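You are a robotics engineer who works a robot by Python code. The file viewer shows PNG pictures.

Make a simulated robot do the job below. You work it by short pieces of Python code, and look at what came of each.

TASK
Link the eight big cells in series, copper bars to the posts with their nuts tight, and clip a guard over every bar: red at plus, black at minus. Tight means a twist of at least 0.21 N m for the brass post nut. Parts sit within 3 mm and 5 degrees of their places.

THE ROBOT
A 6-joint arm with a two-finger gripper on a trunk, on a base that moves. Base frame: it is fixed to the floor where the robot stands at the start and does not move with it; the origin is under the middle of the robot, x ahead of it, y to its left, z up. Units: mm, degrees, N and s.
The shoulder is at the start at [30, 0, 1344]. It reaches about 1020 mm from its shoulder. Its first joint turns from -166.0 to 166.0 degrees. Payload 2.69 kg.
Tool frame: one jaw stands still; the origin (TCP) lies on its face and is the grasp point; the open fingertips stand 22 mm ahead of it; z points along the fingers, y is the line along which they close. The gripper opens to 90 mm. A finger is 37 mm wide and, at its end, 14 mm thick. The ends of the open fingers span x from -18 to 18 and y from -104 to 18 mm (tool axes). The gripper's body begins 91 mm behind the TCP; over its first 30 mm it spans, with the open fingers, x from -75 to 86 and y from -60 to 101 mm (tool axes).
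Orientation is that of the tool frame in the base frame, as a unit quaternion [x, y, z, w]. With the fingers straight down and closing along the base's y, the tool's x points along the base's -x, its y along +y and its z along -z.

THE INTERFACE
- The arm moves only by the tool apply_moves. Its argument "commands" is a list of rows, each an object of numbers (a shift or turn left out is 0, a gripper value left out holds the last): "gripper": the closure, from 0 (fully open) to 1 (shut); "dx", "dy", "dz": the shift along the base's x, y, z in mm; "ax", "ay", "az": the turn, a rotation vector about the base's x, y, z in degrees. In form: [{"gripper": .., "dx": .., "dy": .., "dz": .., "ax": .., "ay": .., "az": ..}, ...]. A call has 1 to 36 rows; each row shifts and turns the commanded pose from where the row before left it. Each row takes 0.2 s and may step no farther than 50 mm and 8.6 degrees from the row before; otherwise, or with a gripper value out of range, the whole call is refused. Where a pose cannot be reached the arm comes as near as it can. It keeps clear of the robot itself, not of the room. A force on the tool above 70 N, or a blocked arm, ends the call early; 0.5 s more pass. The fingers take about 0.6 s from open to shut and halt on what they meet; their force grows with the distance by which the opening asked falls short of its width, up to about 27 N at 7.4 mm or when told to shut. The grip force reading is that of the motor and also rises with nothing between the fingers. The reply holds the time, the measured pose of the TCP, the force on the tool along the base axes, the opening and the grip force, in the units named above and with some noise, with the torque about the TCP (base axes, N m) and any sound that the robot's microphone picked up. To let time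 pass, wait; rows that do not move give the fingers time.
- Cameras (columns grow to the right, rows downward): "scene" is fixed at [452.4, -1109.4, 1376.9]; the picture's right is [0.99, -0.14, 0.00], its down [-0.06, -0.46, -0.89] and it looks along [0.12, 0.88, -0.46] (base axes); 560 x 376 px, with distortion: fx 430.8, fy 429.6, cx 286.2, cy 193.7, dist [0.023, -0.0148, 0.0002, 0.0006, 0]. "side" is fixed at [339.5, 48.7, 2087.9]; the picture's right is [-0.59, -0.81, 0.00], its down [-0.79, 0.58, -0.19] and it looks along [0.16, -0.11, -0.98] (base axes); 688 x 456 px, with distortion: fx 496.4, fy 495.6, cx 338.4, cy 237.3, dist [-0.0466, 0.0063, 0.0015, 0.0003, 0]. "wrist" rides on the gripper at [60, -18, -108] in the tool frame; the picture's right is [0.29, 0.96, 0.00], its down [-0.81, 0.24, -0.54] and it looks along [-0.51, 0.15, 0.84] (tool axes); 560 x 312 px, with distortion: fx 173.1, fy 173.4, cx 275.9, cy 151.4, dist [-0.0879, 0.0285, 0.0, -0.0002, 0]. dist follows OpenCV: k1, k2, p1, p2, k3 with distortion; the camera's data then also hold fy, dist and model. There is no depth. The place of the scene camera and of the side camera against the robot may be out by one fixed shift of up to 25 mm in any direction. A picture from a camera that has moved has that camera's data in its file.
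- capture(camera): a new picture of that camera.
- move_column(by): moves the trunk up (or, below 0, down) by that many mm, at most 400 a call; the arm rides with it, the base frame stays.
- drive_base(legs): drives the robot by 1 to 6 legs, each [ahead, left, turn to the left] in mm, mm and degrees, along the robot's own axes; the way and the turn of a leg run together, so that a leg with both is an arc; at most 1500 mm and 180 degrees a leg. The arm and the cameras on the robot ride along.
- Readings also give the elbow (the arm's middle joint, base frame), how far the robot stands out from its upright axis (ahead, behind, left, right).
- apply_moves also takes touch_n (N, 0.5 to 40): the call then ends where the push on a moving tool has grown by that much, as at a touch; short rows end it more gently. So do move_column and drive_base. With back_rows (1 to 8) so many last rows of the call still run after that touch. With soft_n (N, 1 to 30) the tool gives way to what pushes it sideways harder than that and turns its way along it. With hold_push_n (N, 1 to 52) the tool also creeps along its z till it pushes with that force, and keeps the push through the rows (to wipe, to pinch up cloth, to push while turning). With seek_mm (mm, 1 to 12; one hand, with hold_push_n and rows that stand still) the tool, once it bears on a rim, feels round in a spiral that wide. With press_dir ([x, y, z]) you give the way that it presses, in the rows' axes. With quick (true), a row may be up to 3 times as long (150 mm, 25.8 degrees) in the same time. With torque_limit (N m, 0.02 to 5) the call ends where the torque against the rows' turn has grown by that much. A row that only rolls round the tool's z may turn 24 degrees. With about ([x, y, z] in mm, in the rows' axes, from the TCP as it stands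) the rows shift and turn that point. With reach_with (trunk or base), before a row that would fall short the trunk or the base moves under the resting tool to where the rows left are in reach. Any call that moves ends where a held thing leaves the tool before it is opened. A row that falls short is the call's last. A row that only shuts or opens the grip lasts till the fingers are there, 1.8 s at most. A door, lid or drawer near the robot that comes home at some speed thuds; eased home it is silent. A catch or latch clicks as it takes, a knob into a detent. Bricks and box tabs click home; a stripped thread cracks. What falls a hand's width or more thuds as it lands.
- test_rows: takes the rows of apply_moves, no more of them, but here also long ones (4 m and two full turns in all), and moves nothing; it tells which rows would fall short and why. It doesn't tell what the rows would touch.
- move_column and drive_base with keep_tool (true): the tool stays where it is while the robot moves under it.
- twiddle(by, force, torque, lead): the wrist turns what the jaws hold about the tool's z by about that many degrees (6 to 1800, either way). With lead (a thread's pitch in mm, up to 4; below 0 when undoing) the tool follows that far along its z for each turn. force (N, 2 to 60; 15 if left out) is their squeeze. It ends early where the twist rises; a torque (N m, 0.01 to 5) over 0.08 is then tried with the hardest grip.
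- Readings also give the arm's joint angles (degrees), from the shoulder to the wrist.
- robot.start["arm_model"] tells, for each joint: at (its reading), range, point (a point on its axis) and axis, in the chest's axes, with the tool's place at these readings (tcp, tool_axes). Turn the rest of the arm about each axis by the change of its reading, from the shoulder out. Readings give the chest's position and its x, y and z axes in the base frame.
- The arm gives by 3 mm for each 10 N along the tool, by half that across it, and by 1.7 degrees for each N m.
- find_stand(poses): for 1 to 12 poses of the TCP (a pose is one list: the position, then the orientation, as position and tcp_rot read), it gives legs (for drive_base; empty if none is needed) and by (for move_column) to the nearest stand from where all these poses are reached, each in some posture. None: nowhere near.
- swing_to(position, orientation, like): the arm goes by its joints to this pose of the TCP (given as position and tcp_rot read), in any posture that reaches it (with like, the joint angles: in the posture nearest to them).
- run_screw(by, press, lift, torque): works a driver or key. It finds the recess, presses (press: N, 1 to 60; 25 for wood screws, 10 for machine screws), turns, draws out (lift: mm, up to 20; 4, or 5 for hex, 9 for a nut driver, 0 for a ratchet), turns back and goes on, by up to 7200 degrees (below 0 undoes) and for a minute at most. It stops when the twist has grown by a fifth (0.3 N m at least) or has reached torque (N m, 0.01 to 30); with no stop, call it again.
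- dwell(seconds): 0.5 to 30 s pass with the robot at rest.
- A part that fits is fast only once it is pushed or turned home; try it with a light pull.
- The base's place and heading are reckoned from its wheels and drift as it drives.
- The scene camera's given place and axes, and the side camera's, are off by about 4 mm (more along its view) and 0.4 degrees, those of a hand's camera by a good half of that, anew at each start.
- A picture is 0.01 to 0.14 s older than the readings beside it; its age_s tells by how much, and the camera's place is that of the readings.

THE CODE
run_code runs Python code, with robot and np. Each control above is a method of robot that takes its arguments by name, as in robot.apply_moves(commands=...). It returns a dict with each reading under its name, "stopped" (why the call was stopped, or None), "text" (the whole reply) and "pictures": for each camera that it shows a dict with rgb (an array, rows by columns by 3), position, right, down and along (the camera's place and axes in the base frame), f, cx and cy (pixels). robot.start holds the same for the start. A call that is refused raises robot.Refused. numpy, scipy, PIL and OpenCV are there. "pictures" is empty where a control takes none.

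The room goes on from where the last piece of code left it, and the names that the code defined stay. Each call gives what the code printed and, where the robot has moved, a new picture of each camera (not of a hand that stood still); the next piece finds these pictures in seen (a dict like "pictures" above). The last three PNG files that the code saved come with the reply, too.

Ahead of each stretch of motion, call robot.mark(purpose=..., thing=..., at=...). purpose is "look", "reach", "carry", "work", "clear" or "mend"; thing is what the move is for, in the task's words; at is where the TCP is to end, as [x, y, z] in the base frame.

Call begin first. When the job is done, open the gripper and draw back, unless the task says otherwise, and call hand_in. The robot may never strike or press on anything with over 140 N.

Request:
begin()

```text
The code runs in /workdir/runs/start0.
t: 0.0
position: [115.3, 450.4, 1146.2]
tcp_rot: [0.0, 1.0, -0.001, 0.0]
wrist_force: [-0.4, -0.6, -0.6]
wrist_torque: [0.01, -0.01, -0.02]
grip_width: 90.0
gripper_force: 0.0
joint angles: [-79.2, 28.1, 0.0, 120.1, 0.0, 31.7, 79.2]
elbow: [71.4, 221.8, 1684.3]
trunk travel left (down, up): [-413.0, 127.0]
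robot x, y, heading: [-2.3, -3.3, -0.1]
stands out: [270.0, 270.0, 565.0, 270.0]
chest position: [0.8, 3.1, 1343.9]
chest axes: [[1.0, 0.0, -0.0009], [0.0, 1.0, -0.0024], [0.0009, 0.0024, 1.0]]
at 0 s; pictures: scene, wrist, side
```

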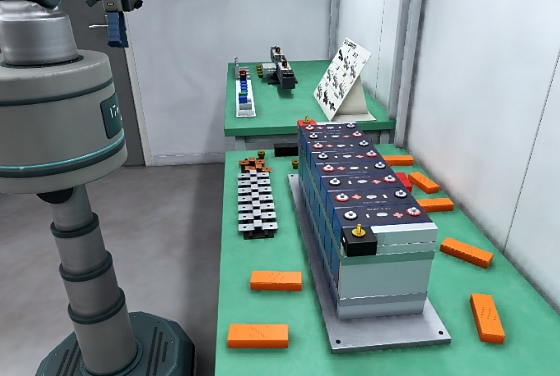

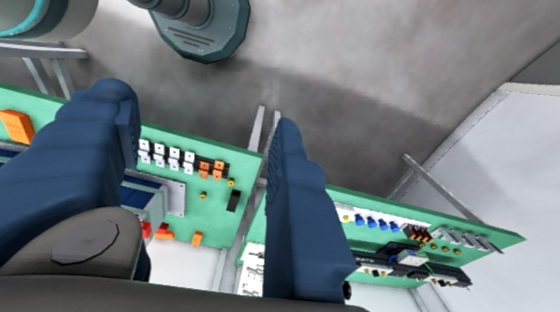

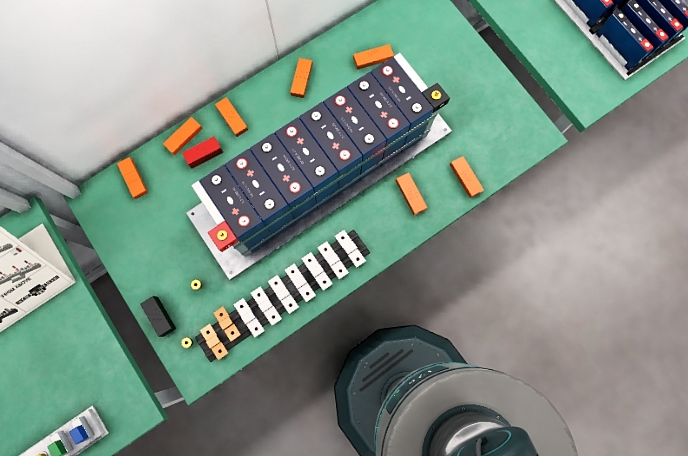

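```python
import numpy as np, cv2
from PIL import Image
print(robot.start.keys())
for k,v in robot.start.items():
    if k not in ('pictures',): print(k, v)
P=robot.start['pictures']
for k,v in P.items():
    print(k,{a:(b if a!='rgb' else b.shape) for a,b in v.items()})
def up(img,box,s,name):
    x0,y0,x1,y1=box
    c=img[y0:y1,x0:x1]
    c=cv2.resize(c,None,fx=s,fy=s,interpolation=cv2.INTER_CUBIC)
    Image.fromarray(c).save(name)
up(P['side']['rgb'],(100,30,500,380),3,'a.png')
up(P['scene']['rgb'],(200,100,540,370),4,'b.png')
up(P['wrist']['rgb'],(0,0,560,312),2.5,'c.png')
```

```text
dict_keys(['stopped', 'text', 't', 'position', 'tcp_rot', 'wrist_force', 'wrist_torque', 'grip_width', 'gripper_force', 'joint angles', 'elbow', 'trunk travel left (down, up)', 'robot x, y, heading', 'stands out', 'chest position', 'chest axes', 'pictures', 'arm_model'])
stopped None
text t: 0.0
position: [115.3, 450.4, 1146.2]
tcp_rot: [0.0, 1.0, -0.001, 0.0]
wrist_force: [-0.4, -0.6, -0.6]
wrist_torque: [0.01, -0.01, -0.02]
grip_width: 90.0
gripper_force: 0.0
joint angles: [-79.2, 28.1, 0.0, 120.1, 0.0, 31.7, 79.2]
elbow: [71.4, 221.8, 1684.3]
trunk travel left (down, up): [-413.0, 127.0]
robot x, y, heading: [-2.3, -3.3, -0.1]
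stands out: [270.0, 270.0, 565.0, 270.0]
chest position: [0.8, 3.1, 1343.9]
chest axes: [[1.0, 0.0, -0.0009], [0.0, 1.0, -0.0024], [0.0009, 0.0024, 1.0]]
t 0.0
position [115.3, 450.4, 1146.2]
tcp_rot [0.0, 1.0, -0.001, 0.0]
wrist_force [-0.4, -0.6, -0.6]
wrist_torque [0.01, -0.01, -0.02]
grip_width 90.0
gripper_force 0.0
joint angles [-79.2, 28.1, 0.0, 120.1, 0.0, 31.7, 79.2]
elbow [71.4, 221.8, 1684.3]
trunk travel left (down, up) [-413.0, 127.0]
robot x, y, heading [-2.3, -3.3, -0.1]
stands out [270.0, 270.0, 565.0, 270.0]
chest position [0.8, 3.1, 1343.9]
chest axes [[1.0, 0.0, -0.0009], [0.0, 1.0, -0.0024], [0.0009, 0.0024, 1.0]]
arm_model {'at': [-79.23, 28.06, 0.0, 120.13, 0.02, 31.73, 79.21], 'range': [[-164.0, 164.0], [-84.0, 118.0], [0.0, 0.0], [2.0, 147.0], [-164.0, 164.0], [-115.0, 115.0], [-172.0, 172.0]], 'point': [[29.0, -2.8, -172.4], [28.8, -3.2, 0.7], [39.5, 52.8, 108.2], [70.7, 217.7, 340.6], [88.9, 313.0, 259.8], [114.1, 445.3, 43.8], [114.2, 445.6, -26.2]], 'axis': [[0.0009, 0.0024, -1.0], [-0.9824, 0.1868, -0.0004], [0.0, 0.0, 0.0], [-0.9824, 0.1868, -0.0004], [0.0992, 0.5198, -0.8485], [-0.9823, 0.1872, -0.0002], [0.0009, 0.0037, -1.0]], 'slides': [False, False, False, False, False, False, False], 'tcp': [114.3, 446.2, -194.2], 'tool_axes': [[-1.0, 0.0, -0.0009], [0.0, 1.0, 0.0037], [0.0009, 0.0037, -1.0]]}
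scene {'position': array([  452.4, -1109.4,  1376.9]), 'right': array([ 0.9903, -0.1389,  0.    ]), 'down': array([-0.0645, -0.4594, -0.8859]), 'along': array([ 0.1231,  0.8773, -0.4639]), 'f': 430.8, 'cx': 286.2, 'cy': 193.7, 'fy': 429.6, 'dist': array([ 0.023 , -0.0148,  0.0002,  0.0006,  0.    ]), 'model': 'radial', 'age_s': 0.021, 'rgb': (376, 560, 3)}
wrist {'position': array([  54.8,  434.2, 1254.3]), 'right': array([-0.2879,  0.9576, -0.0017]), 'down': array([0.8084, 0.2441, 0.5358]), 'along': array([ 0.5135,  0.1528, -0.8443]), 'f': 173.1, 'cx': 275.9, 'cy': 151.4, 'fy': 173.4, 'dist': array([-0.0879,  0.0285,  0.    , -0.0002,  0.    ]), 'model': 'radial', 'age_s': 0.025, 'rgb': (312, 560, 3)}
side {'position': array([ 339.5,   48.7, 2087.9]), 'right': array([-0.5903, -0.8072,  0.    ]), 'down': array([-0.7919,  0.5791, -0.1936]), 'along': array([ 0.1563, -0.1143, -0.9811]), 'f': 496.4, 'cx': 338.4, 'cy': 237.3, 'fy': 495.6, 'dist': array([-0.0466,  0.0063,  0.0015,  0.0003,  0.    ]), 'model': 'radial', 'age_s': 0.028, 'rgb': (456, 688, 3)}
at 0 s; pictures: a.png, b.png, c.png
```

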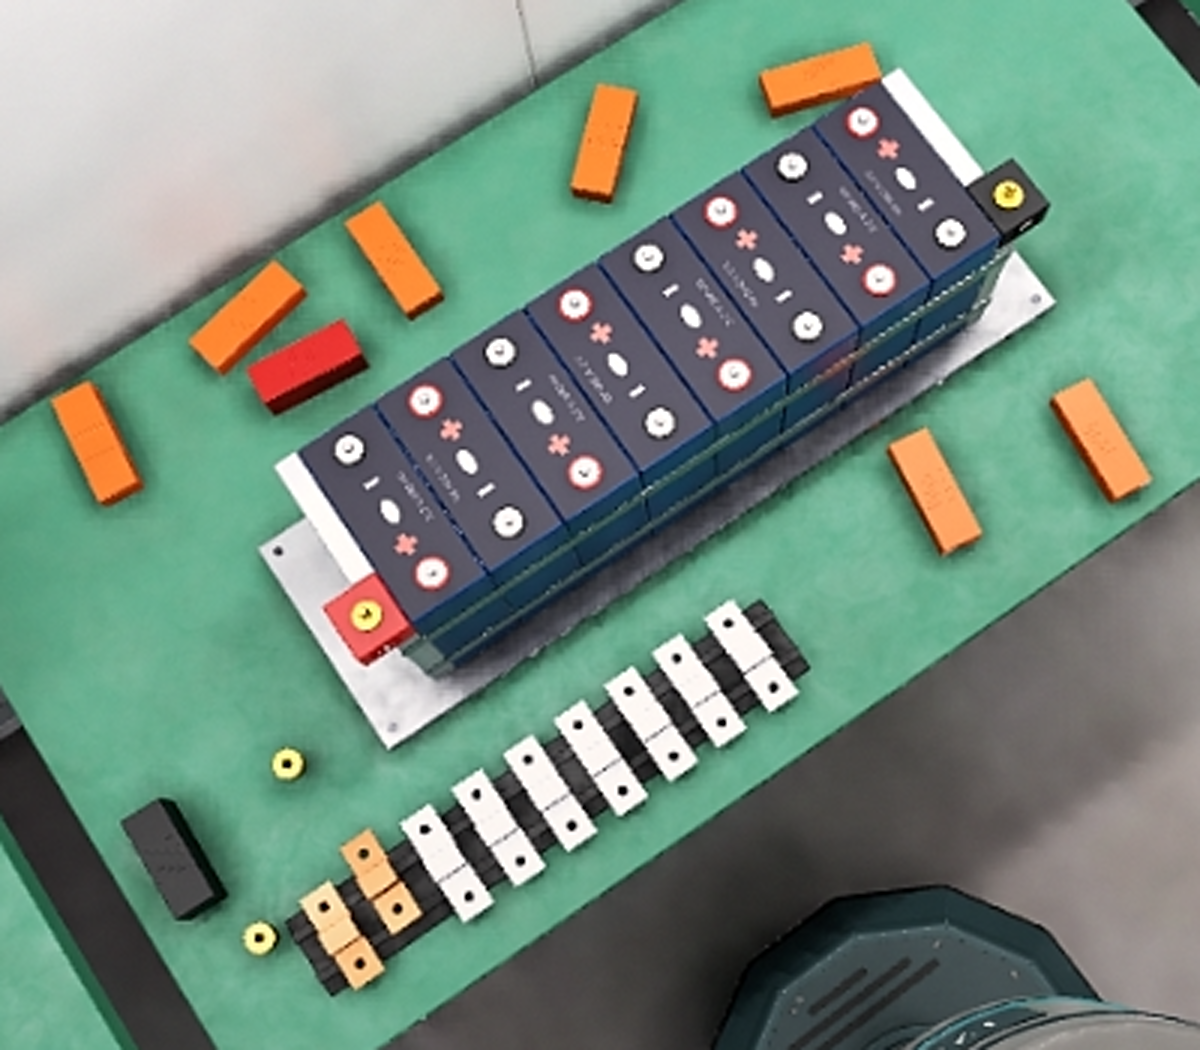

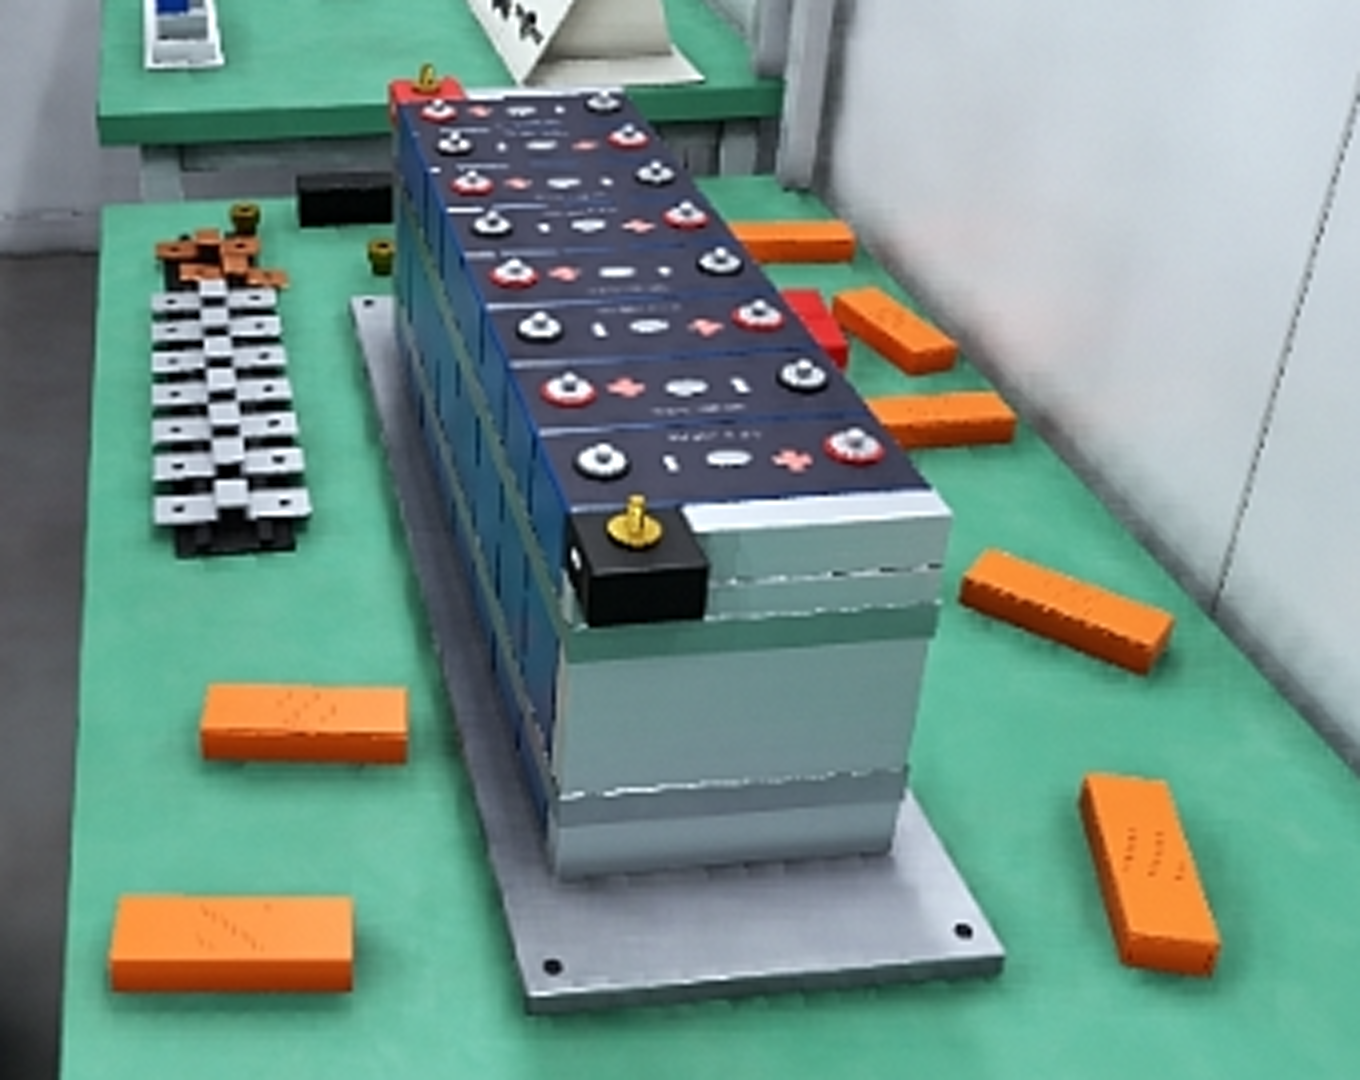

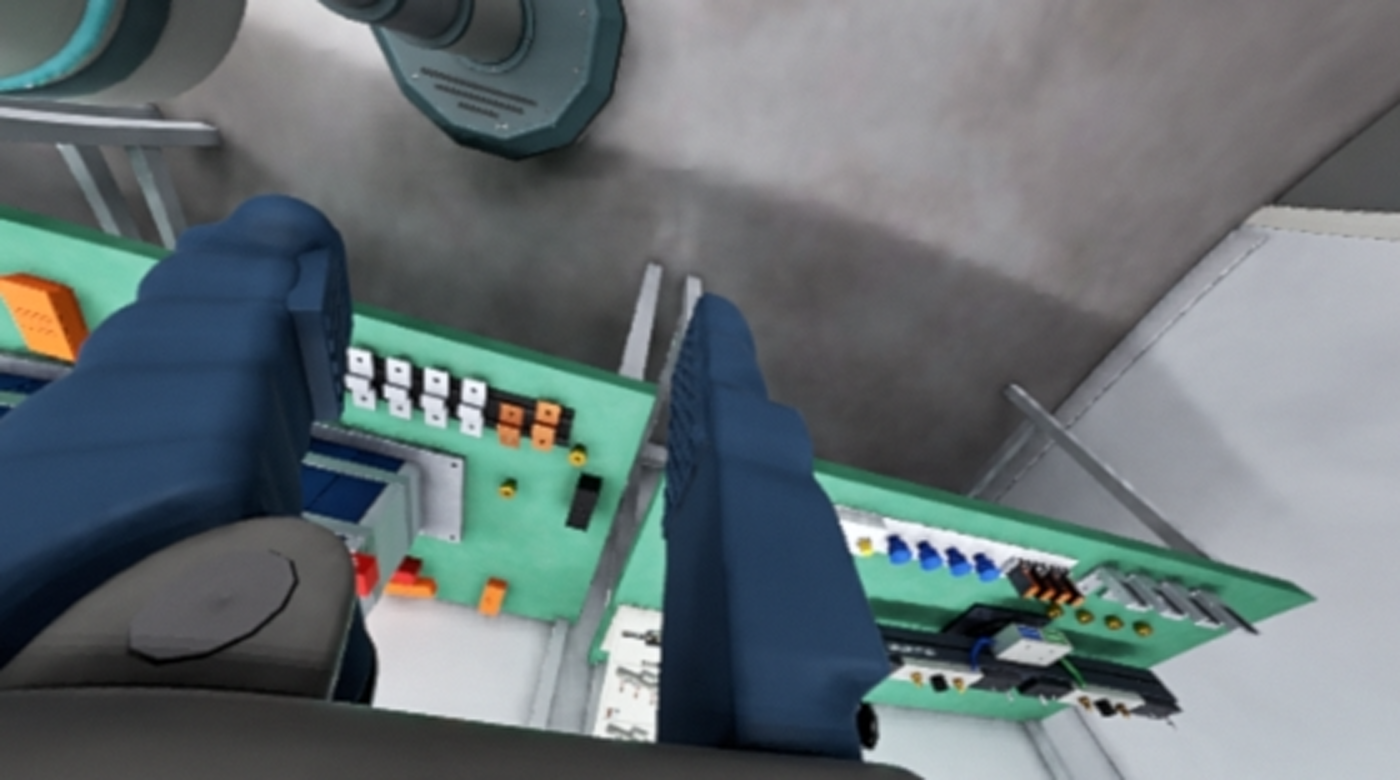

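```python
import time, pickle
from scipy.spatial.transform import Rotation as Rot
from scipy.optimize import least_squares
def grab(cam,n=1):
    acc=None
    for i in range(n):
        r=robot.capture(camera=cam)
        p=r['pictures'][cam]
        acc=p['rgb'].astype(np.float32) if acc is None else acc+p['rgb']
    q=dict(p); q['rgbf']=acc/n; q['rgb']=np.clip(acc/n+0.5,0,255).astype(np.uint8)
    q['tcp']=np.array(r['position']) if 'position' in r else None
    q['rot']=np.array(r['tcp_rot']) if 'tcp_rot' in r else None
    q['r']={k:v for k,v in r.items() if k!='pictures'}
    return q
def Kof(c): return np.array([[c['f'],0,c['cx']],[0,c['fy'],c['cy']],[0,0,1.]])
def Rof(c):
    R=np.array([c['right'],c['down'],c['along']],float)
    u,s,vt=np.linalg.svd(R); return u@vt
def proj(c,X):
    X=np.atleast_2d(np.array(X,float))
    Y=(X-c['position'])@Rof(c).T
    uv,_=cv2.projectPoints(Y,np.zeros(3),np.zeros(3),Kof(c),np.array(c['dist'],float))
    return uv.reshape(-1,2)
def ray(c,uv):
    uv=np.atleast_2d(np.array(uv,float))
    n=cv2.undistortPointsIter(uv.reshape(-1,1,2),Kof(c),np.array(c['dist'],float),None,None,(cv2.TERM_CRITERIA_COUNT|cv2.TERM_CRITERIA_EPS,100,1e-9)).reshape(-1,2)
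    d=np.c_[n,np.ones(len(n))]@Rof(c)
    return d/np.linalg.norm(d,axis=1,keepdims=True)
def onz(c,uv,z):
    d=ray(c,uv); t=(z-c['position'][2])/d[:,2]
    return c['position']+d*t[:,None]
def tri(obs):
    A=np.zeros((3,3));b=np.zeros(3)
    for c,uv in obs:
        d=ray(c,uv)[0];M=np.eye(3)-np.outer(d,d);A+=M;b+=M@c['position']
    X=np.linalg.solve(A,b)
    return X,[ (proj(c,X)[0]-uv).round(2) for c,uv in obs]
def zoom(c,box,s,name,grid=10,pts=None):
    img=c['rgb'] if isinstance(c,dict) else c
    x0,y0,x1,y1=[int(v) for v in box]
    x0=max(x0,0);y0=max(y0,0);x1=min(x1,img.shape[1]);y1=min(y1,img.shape[0])
    o=cv2.resize(img[y0:y1,x0:x1],None,fx=s,fy=s,interpolation=cv2.INTER_CUBIC).copy()
    if grid:
        for x in range((x0//grid+1)*grid,x1,grid):
            X=int((x-x0+0.5)*s); cv2.line(o,(X,0),(X,8),(255,255,0),1); cv2.putText(o,str(x),(X-12,20),0,0.38,(255,0,255),1)
        for y in range((y0//grid+1)*grid,y1,grid):
            Y=int((y-y0+0.5)*s); cv2.line(o,(0,Y),(8,Y),(255,255,0),1); cv2.putText(o,str(y),(10,Y+4),0,0.38,(255,0,255),1)
    if pts is not None:
        for p in np.atleast_2d(pts):
            if np.all(np.abs(p)<5000):
                cv2.drawMarker(o,(int(round((p[0]-x0+0.5)*s-0.5)),int(round((p[1]-y0+0.5)*s-0.5))),(0,255,255),cv2.MARKER_CROSS,9,1)
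    if name: Image.fromarray(o).save(name)
    return o
S0=grab('side',12); C0=grab('scene',12); W0=grab('wrist',8)
print(S0['r'])
zoom(S0,(130,220,380,380),6,'a.png')
zoom(C0,(225,135,325,245),11,'b.png')
zoom(C0,(290,110,450,270),8,'c.png')
```

```text
{'stopped': None, 'text': 'taken', 'taken': ''}
at 0 s; pictures: a.png, b.png, c.png
```

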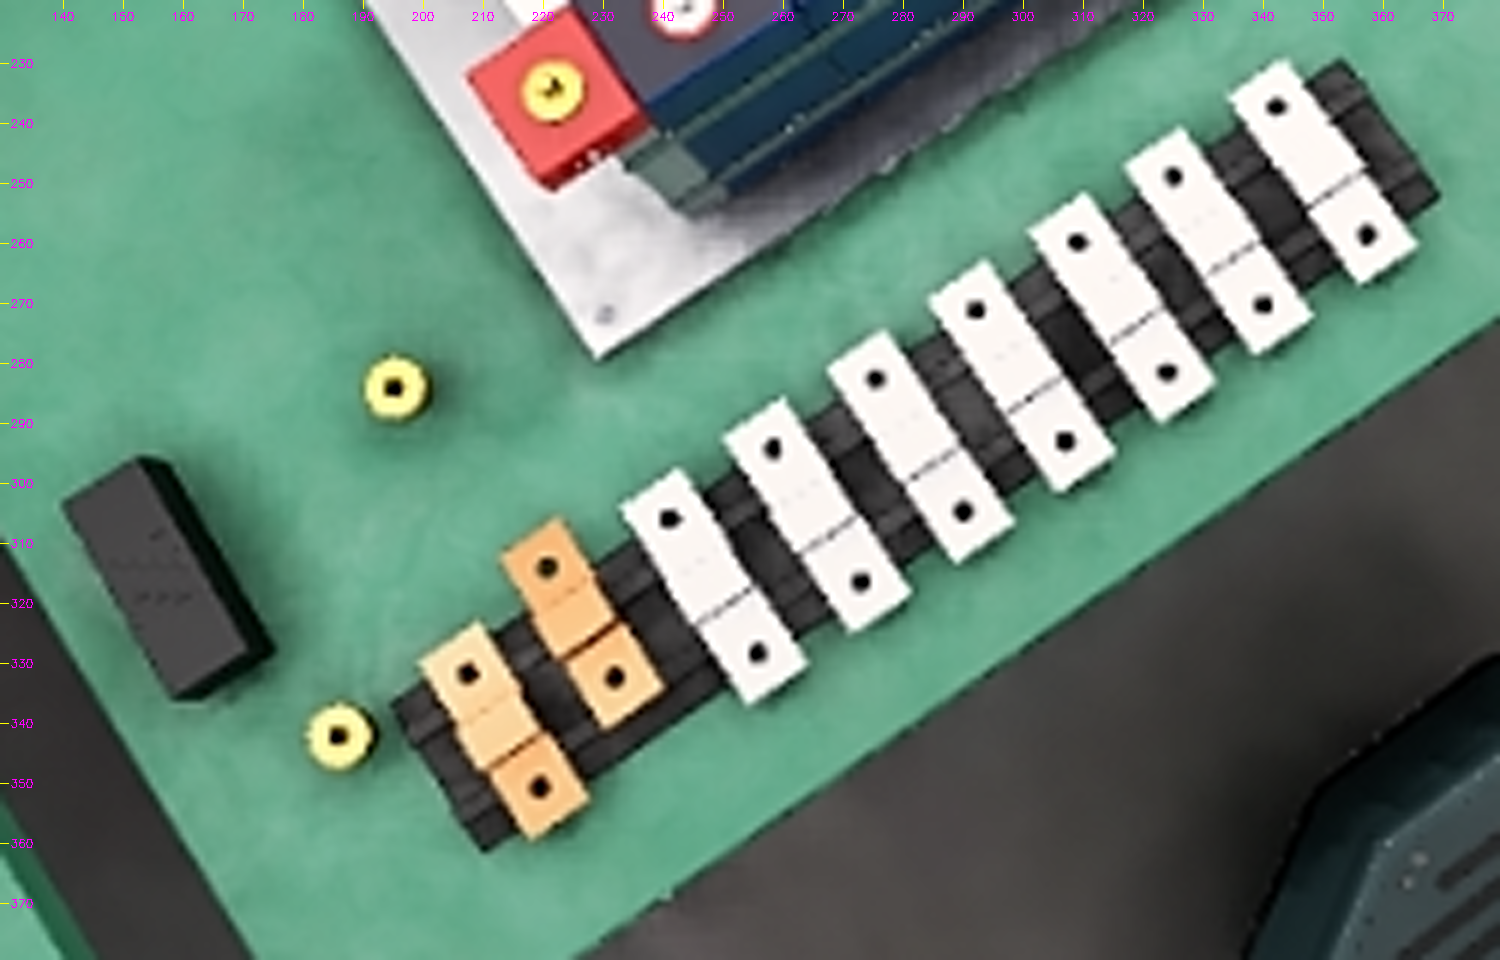

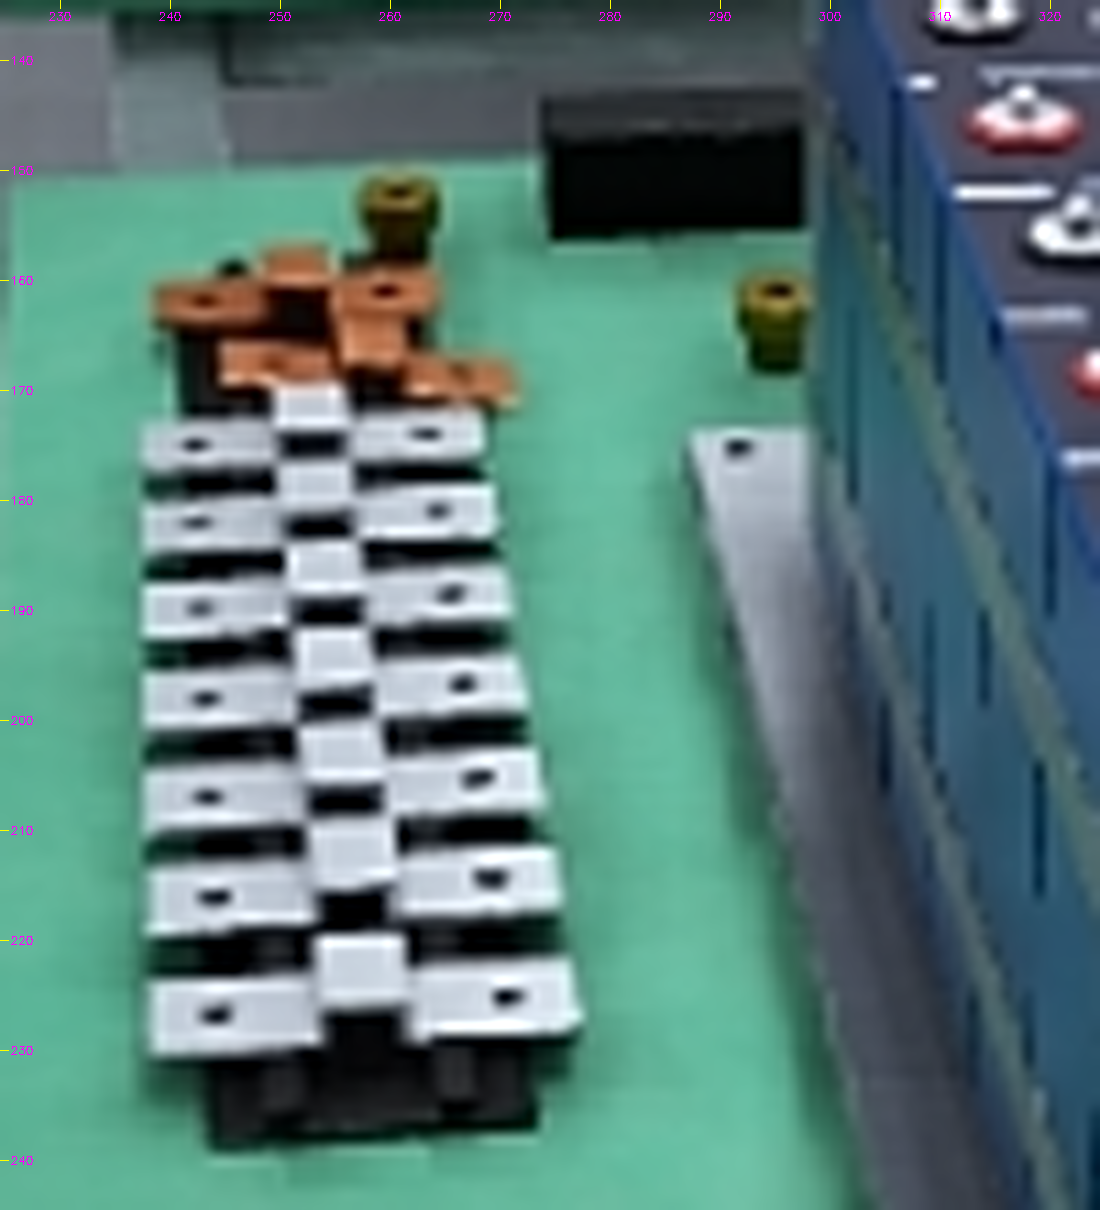

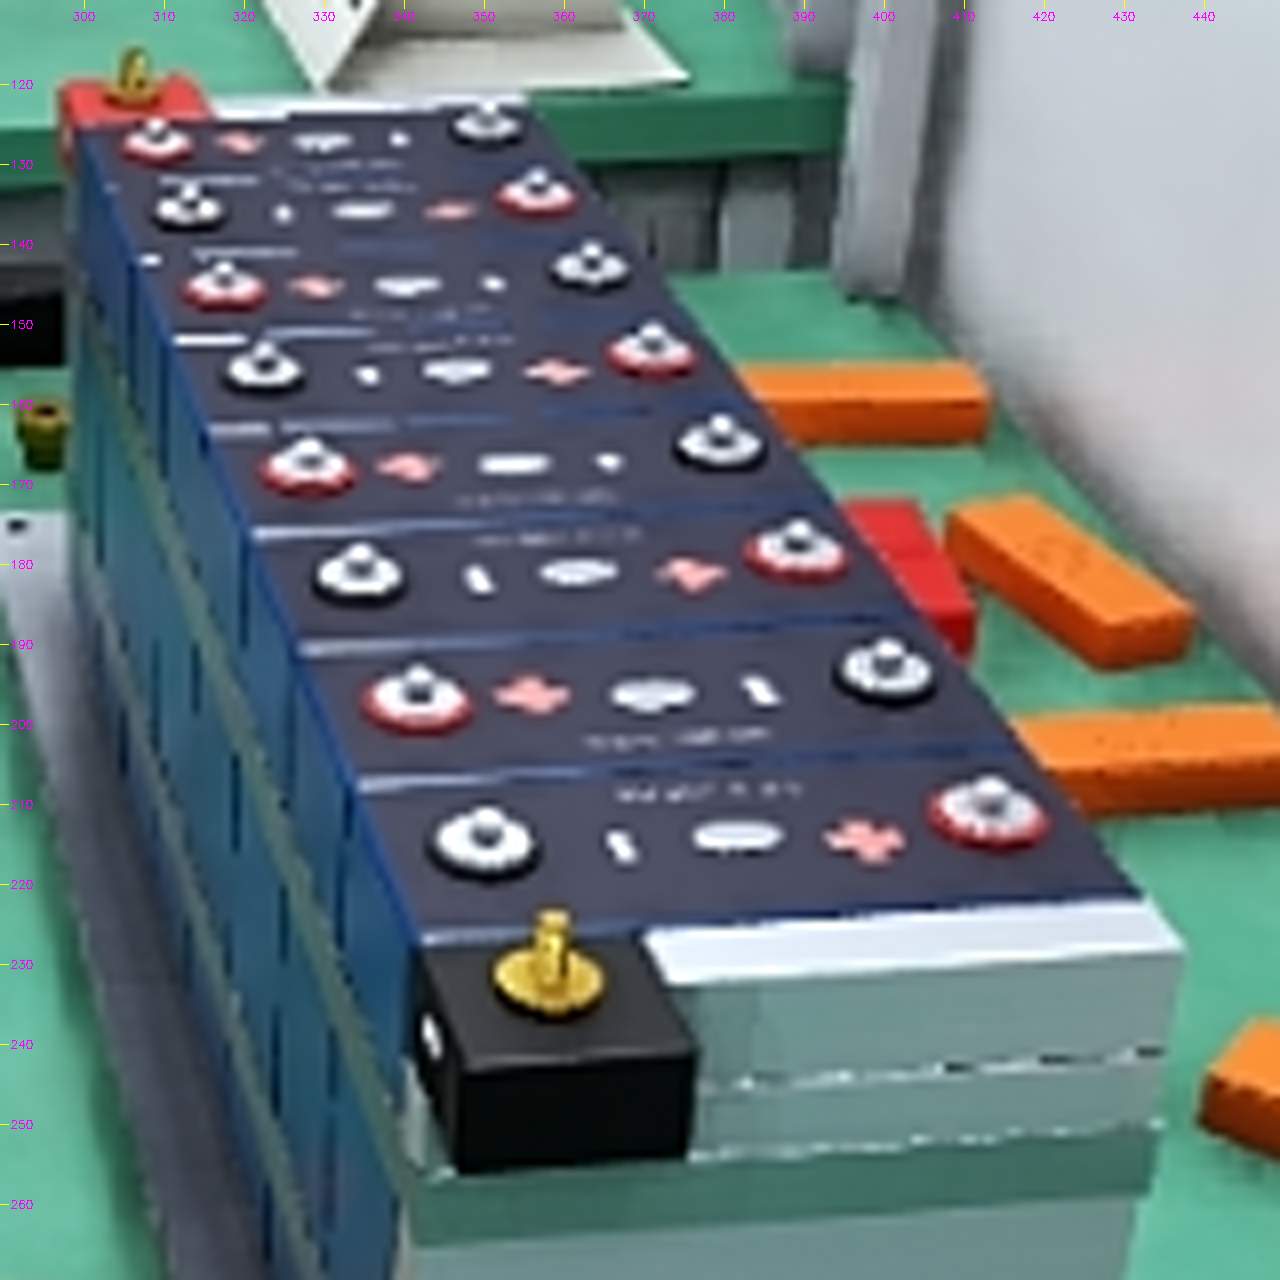

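```python
zoom(S0,(180,130,340,290),8,'a.png')
zoom(S0,(290,35,470,195),8,'b.png')
zoom(W0,(110,120,270,260),8,'c.png')
```

```text
at 0 s; pictures: a.png, b.png, c.png
```

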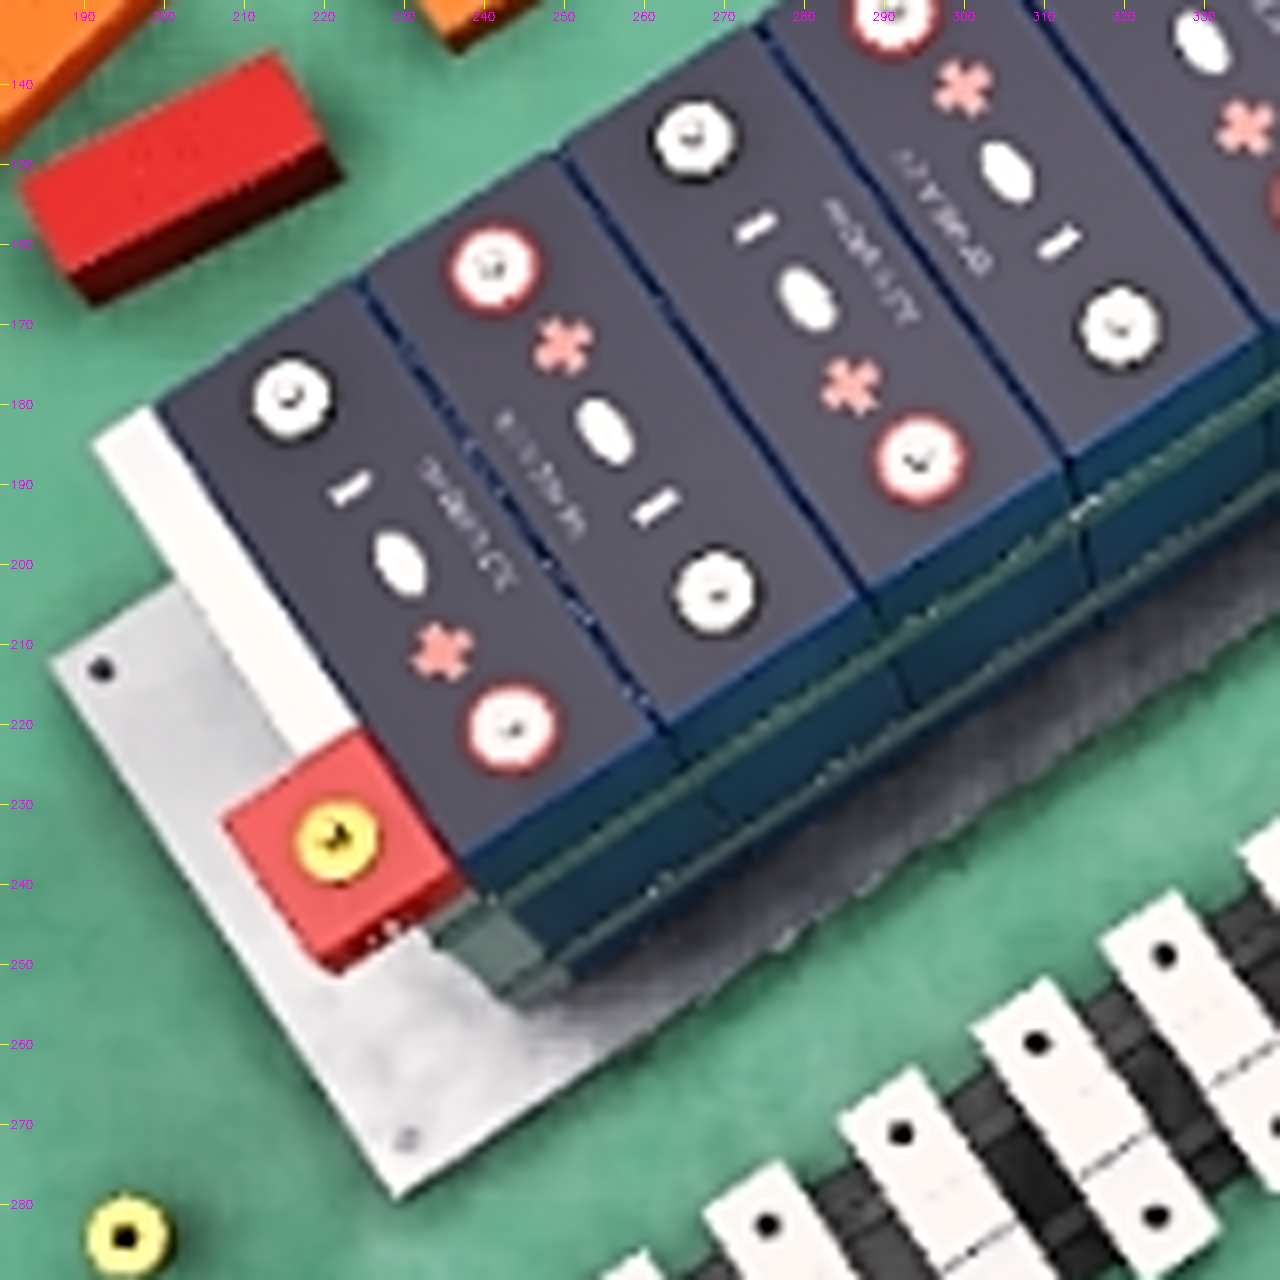

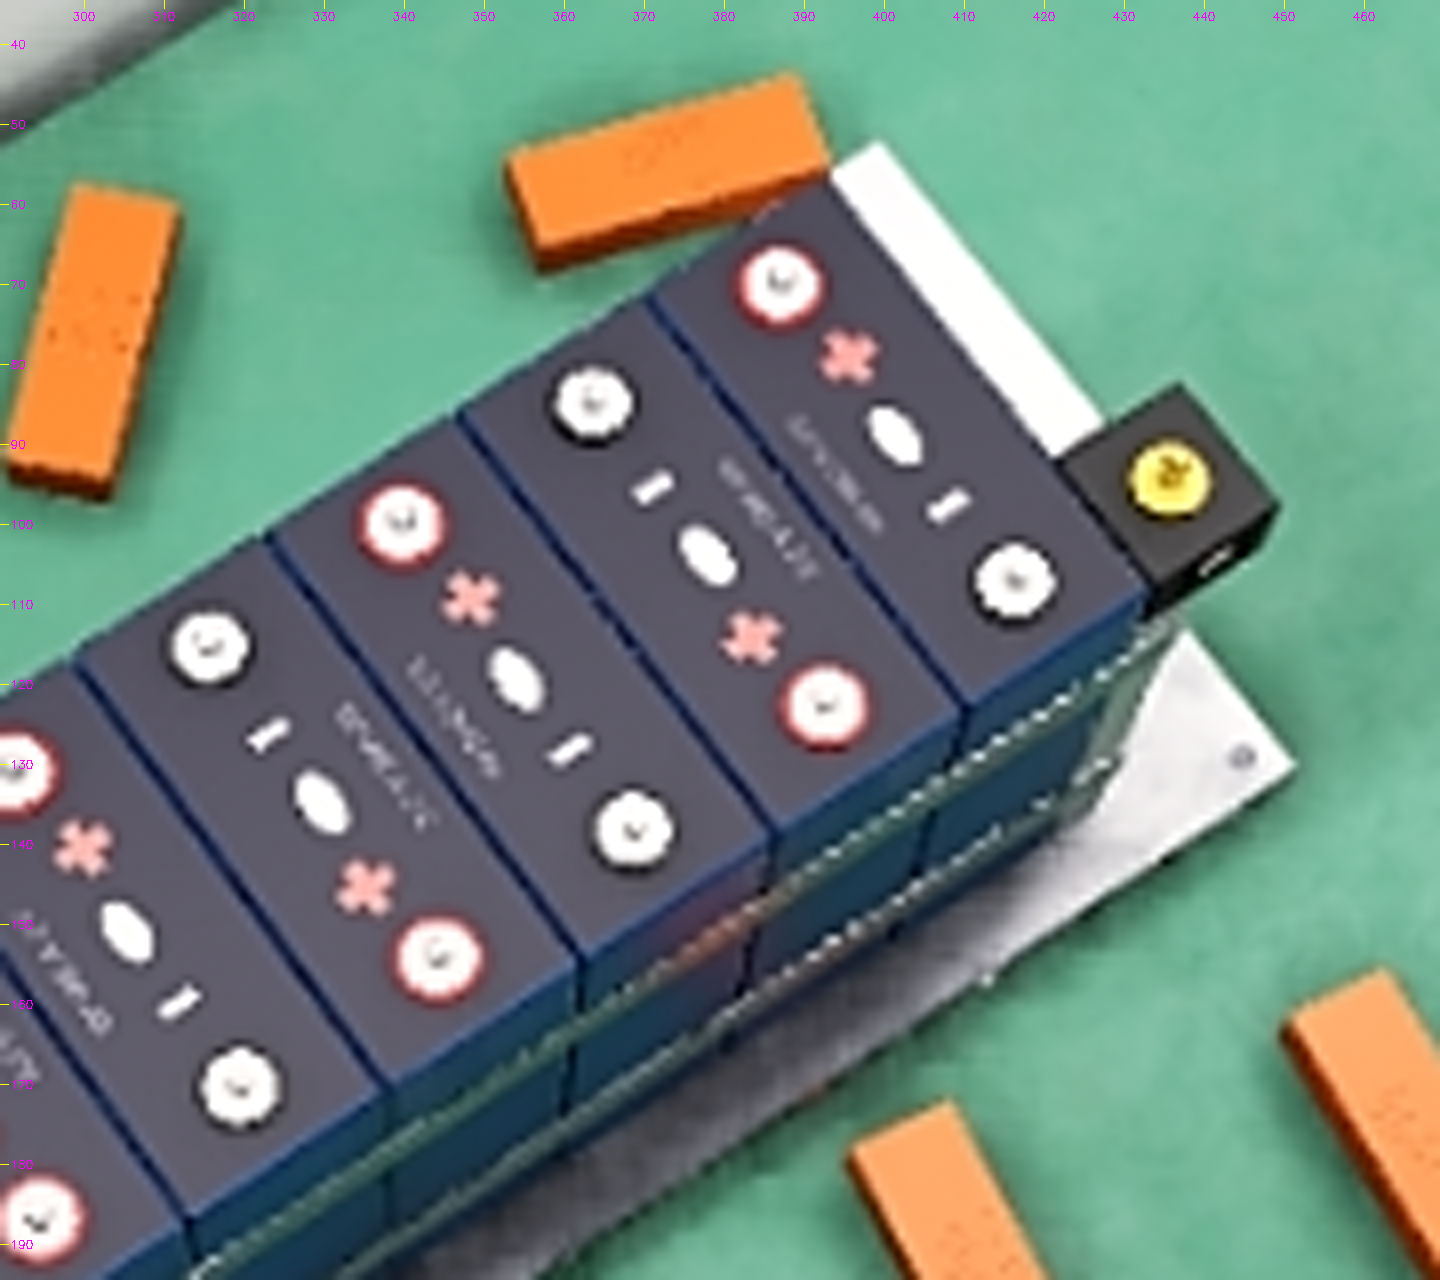

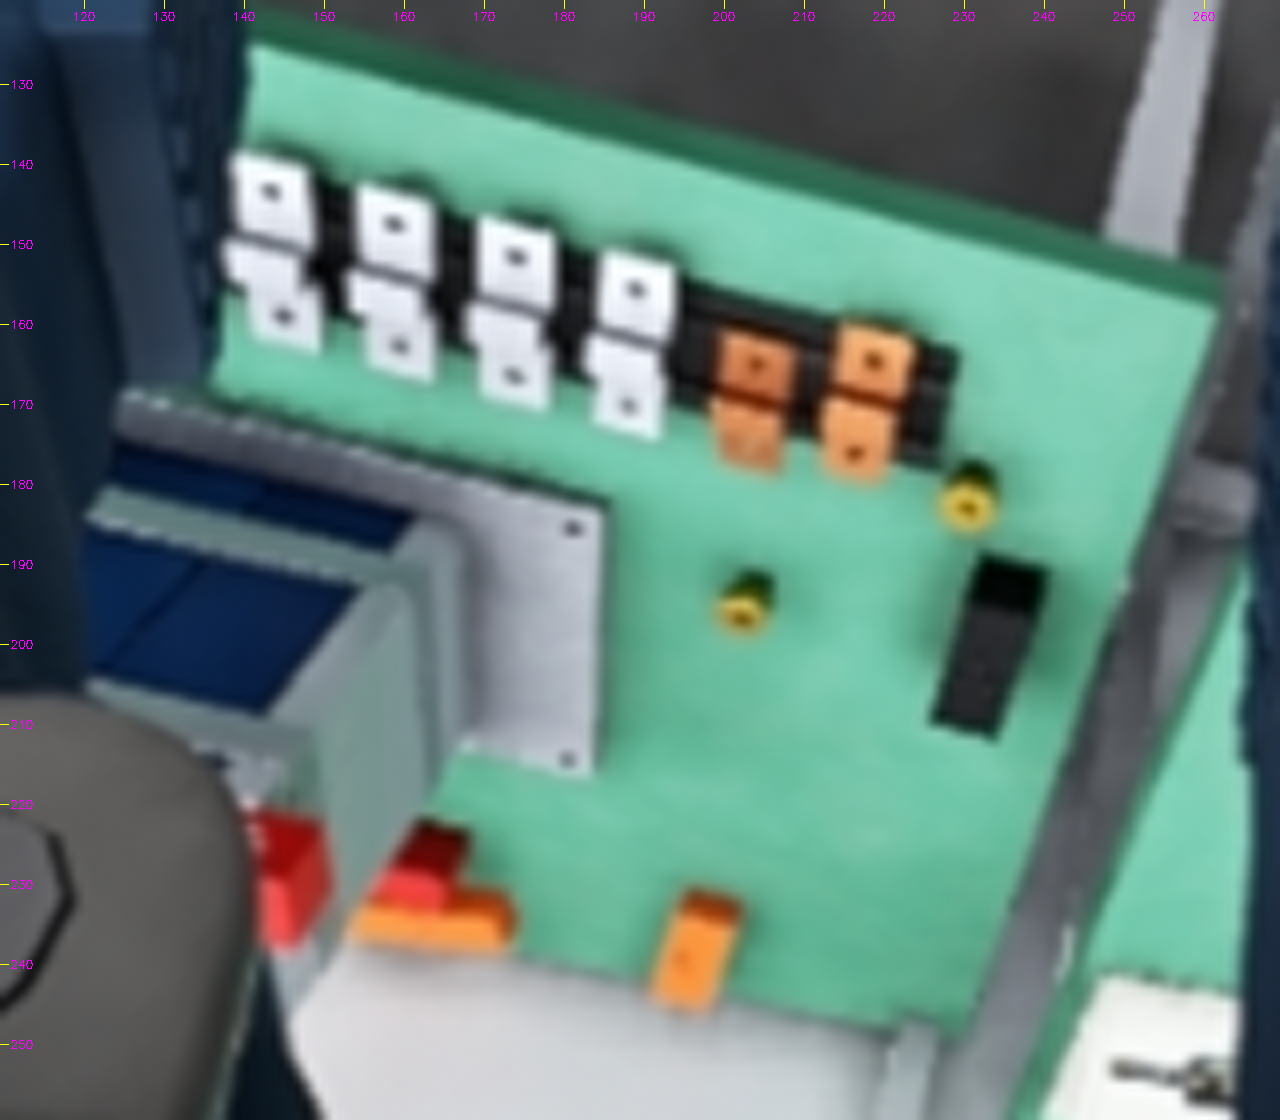

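```python
def Z(box,s,X,Y): return np.array([box[0]+(X+0.5)/s-0.5, box[1]+(Y+0.5)/s-0.5])
def darkc(c,uv,r=2.5):
    g=c['rgbf'].mean(2); uv=np.array(uv,float)
    for it in range(4):
        x0,y0=int(round(uv[0])),int(round(uv[1])); R=int(r+2)
        yy,xx=np.mgrid[y0-R:y0+R+1,x0-R:x0+R+1]
        p=g[yy,xx]; d=np.hypot(xx-uv[0],yy-uv[1])
        bg=np.median(p[(d>r-0.3)&(d<r+0.9)])
        w=np.clip(bg-p,0,None)*np.clip(r+0.5-d,0,1)
        uv=np.array([(w*xx).sum(),(w*yy).sum()])/w.sum()
    return uv
obs={}
def add(n,cam,uv): obs.setdefault(n,{})[cam]=np.array(uv,float)
sd={'b1':((669,517),(758,652)),'b2':((773,448),(861,581)),'b3':((876,378),(963,511)),'b4':((976,309),(1065,441)),'b5':((1077,242),(1167,372)),'b6':((1174,176),(1263,304)),'b7':((1276,106),(1367,234)),'c1':((467,673),(540,787)),'c2':((547,567),(615,677))}
sc={'b1':((196,444),(427,433)),'b2':((197,523),(437,511)),'b3':((200,608),(451,594)),'b4':((205,698),(462,684)),'b5':((208,796),(478,778)),'b6':((215,897),(491,878)),'b7':((216,1014),(508,996)),'c1':((204,300),(384,291)),'c2':((277,364),(460,374))}
for k in sd:
    add(k+'f','side',darkc(S0,Z((130,220),6,*sd[k][0]),3)); add(k+'n','side',darkc(S0,Z((130,220),6,*sd[k][1]),3))
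    add(k+'n','scene',Z((225,135),11,*sc[k][0])); add(k+'f','scene',Z((225,135),11,*sc[k][1]))
add('n1','side',darkc(S0,Z((130,220),6,338,736),3)); add('n2','side',darkc(S0,Z((130,220),6,394,387),3))
add('n1','scene',Z((225,135),11,398,192)); add('n2','scene',Z((225,135),11,778,292))
add('p1n','scene',Z((225,135),11,739,447)); add('p1n','side',Z((180,130),8,407,1138)); add('p1f','side',Z((180,130),8,102,669))
add('p8n','side',Z((290,35),8,1243,757)); add('p8n','scene',Z((200,100),4,553,966))
wb=(110,120)
for k,(n,f) in {'b4':((270,190),(284,315)),'b3':((394,223),(400,345)),'b2':((516,257),(514,375)),'b1':((636,289),(629,405)),'c2':((757,364),None),'c1':((873,360),(854,453))}.items():
    add(k+'n','wrist',Z(wb,8,*n))
    if f: add(k+'f','wrist',Z(wb,8,*f))
add('n1','wrist',Z(wb,8,967,508)); add('n2','wrist',Z(wb,8,742,616)); add('p1n','wrist',Z(wb,8,573,527)); add('p1f','wrist',Z(wb,8,568,760))
# terminals (disc centres)
tS={'t1f':((180,130),291,398),'t1n':((180,130),511,728),'t2f':((180,130),494,268),'t2n':((180,130),715,592),'t3f':((180,130),694,138),'t3n':((180,130),920,458),'t4n':((180,130),1120,326),'t4f':((180,130),892,11),
't5f':((290,35),209,647),'t5n':((290,35),438,958),'t6f':((290,35),402,523),'t6n':((290,35),633,828),'t7f':((290,35),594,402),'t7n':((290,35),825,705),'t8f':((290,35),780,284),'t8n':((290,35),1015,581),'PR':((180,130),337,841),'PB':((290,35),1170,479)}
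for k,(b,X,Y) in tS.items(): add(k,'side',Z(b,8,X,Y))
tC={'t1n':(157,141),'t1f':(488,123),'t2n':(189,207),'t2f':(537,192),'t3n':(224,285),'t3f':(591,265),'t4n':(264,368),'t4f':(653,349),'t5n':(309,464),'t5f':(720,441),'t6n':(360,572),'t6f':(797,547),'t7n':(417,696),'t7f':(886,668),'t8n':(485,839),'t8f':(989,807),'PB':(550,972),'PR':(132,92)}
for k,v in tC.items(): add(k,'scene',Z((290,110),8,*v))
cams0={'side':S0,'scene':C0,'wrist':W0}
for k,o in obs.items():
    if 'side' in o and 'scene' in o:
        X,res=tri([(cams0[c],o[c]) for c in ('side','scene')])
        print(k,X.round(1),res, (proj(W0,X)[0]-o['wrist']).round(2) if 'wrist' in o else '')
```

```text
b1f [556.6 213.1 758.7] [array([-0.7 , -0.98]), array([-0.93,  0.19])] [-5.65  3.88]
b1n [485.4 214.7 758.9] [array([-0.81, -1.08]), array([-1.05,  0.18])] [-6.12  3.83]
b2f [554.9 158.5 758.4] [array([-0.62, -0.87]), array([-0.86,  0.17])] [-5.64  3.85]
b2n [483.6 160.4 758.4] [array([-0.67, -0.89]), array([-0.89,  0.15])] [-6.24  3.68]
b3f [553.6 103.5 758.4] [array([-0.65, -0.91]), array([-0.93,  0.19])] [-6.04  3.85]
b3n [482.  105.7 757.9] [array([-0.59, -0.78]), array([-0.82,  0.14])] [-6.35  3.75]
b4f [552.   49.4 757.8] [array([-0.51, -0.71]), array([-0.76,  0.15])] [-6.06  3.72]
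b4n [480.5  51.2 757.7] [array([-0.62, -0.81]), array([-0.88,  0.15])] [-6.4  3.7]
b5f [550.4  -5.5 758.1] [array([-0.6 , -0.84]), array([-0.93,  0.19])] 
b5n [478.7  -3.5 757.3] [array([-0.57, -0.75]), array([-0.86,  0.15])] 
b6f [548.9 -58.  757.8] [array([-0.49, -0.68]), array([-0.79,  0.16])] 
b6n [477.8 -56.1 756.9] [array([-0.55, -0.72]), array([-0.86,  0.15])] 
b7f [ 547.3 -114.9  757.2] [array([-0.46, -0.64]), array([-0.78,  0.16])] 
b7n [ 475.5 -112.9  757. ] [array([-0.46, -0.59]), array([-0.74,  0.13])] 
c1f [552.8 323.3 759.6] [array([-0.69, -0.97]), array([-0.85,  0.17])] [-5.08  3.96]
c1n [493.7 324.8 759.3] [array([-0.76, -1.03]), array([-0.93,  0.16])] [-5.64  4.02]
c2f [572.2 270.4 752. ] [array([-0.72, -1.03]), array([-0.93,  0.19])] 
c2n [513.9 271.8 758.6] [array([-0.8 , -1.09]), array([-1.01,  0.18])] [-5.77  4.16]
n1 [562.4 381.6 770.5] [array([-0.77, -1.09]), array([-0.92,  0.19])] [-5.21  4.21]
n2 [675.9 278.6 770.6] [array([-0.76, -1.17]), array([-1.02,  0.26])] [-4.98  4.15]
p1n [649.5 184.8 760.9] [array([-0.67, -1.02]), array([-0.96,  0.23])] [-5.66  4.16]
p8n [ 628.4 -540.7  756.7] [array([-0.25, -0.41]), array([-0.71,  0.17])] 
t1f [805.5  68.8 967.6] [array([-0.64, -1.23]), array([-1.05,  0.39])] 
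t1n [683.3  72.5 965.8] [array([-0.56, -0.95]), array([-0.85,  0.26])] 
t2f [803.6  -2.4 966.3] [array([-0.57, -1.13]), array([-1.02,  0.38])] 
t2n [681.5   1.3 966.1] [array([-0.48, -0.83]), array([-0.78,  0.24])] 
t3f [801.7 -73.7 966.3] [array([-0.47, -0.97]), array([-0.92,  0.34])] 
t3n [679.3 -70.7 965.1] [array([-0.4, -0.7]), array([-0.69,  0.21])] 
t4n [ 677.4 -142.   965.2] [array([-0.34, -0.62]), array([-0.65,  0.2 ])] 
t4f [ 800.1 -145.2  965.4] [array([-0.42, -0.91]), array([-0.92,  0.34])] 
t5f [ 797.6 -216.7  965.4] [array([-0.37, -0.85]), array([-0.9 ,  0.33])] 
t5n [ 675.3 -213.4  964.5] [array([-0.33, -0.61]), array([-0.68,  0.21])] 
t6f [ 795.7 -288.4  964.9] [array([-0.27, -0.66]), array([-0.75,  0.27])] 
t6n [ 673.6 -285.4  964.4] [array([-0.22, -0.41]), array([-0.49,  0.15])] 
t7f [ 793.6 -360.4  964.6] [array([-0.24, -0.6 ]), array([-0.74,  0.26])] 
t7n [ 671.3 -356.7  963.7] [array([-0.19, -0.37]), array([-0.48,  0.14])] 
t8f [ 791.9 -431.7  963.9] [array([-0.2 , -0.54]), array([-0.71,  0.25])] 
t8n [ 669.3 -428.7  963.5] [array([-0.15, -0.3 ]), array([-0.41,  0.12])] 
PR [685.2 132.1 965.1] [array([-0.51, -0.84]), array([-0.72,  0.22])] 
PB [ 667.7 -488.3  964.1] [array([-0.11, -0.23]), array([-0.33,  0.1 ])]
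at 0 s; pictures: none, as the robot has not moved
```

```python
zoom(C0,(215,255,320,360),10,'a.png')
zoom(S0,(385,145,495,225),10,'b.png')
zoom(C0,(0,0,200,200),5,'c.png')
```

```text
at 0 s; pictures: a.png, b.png, c.png
```

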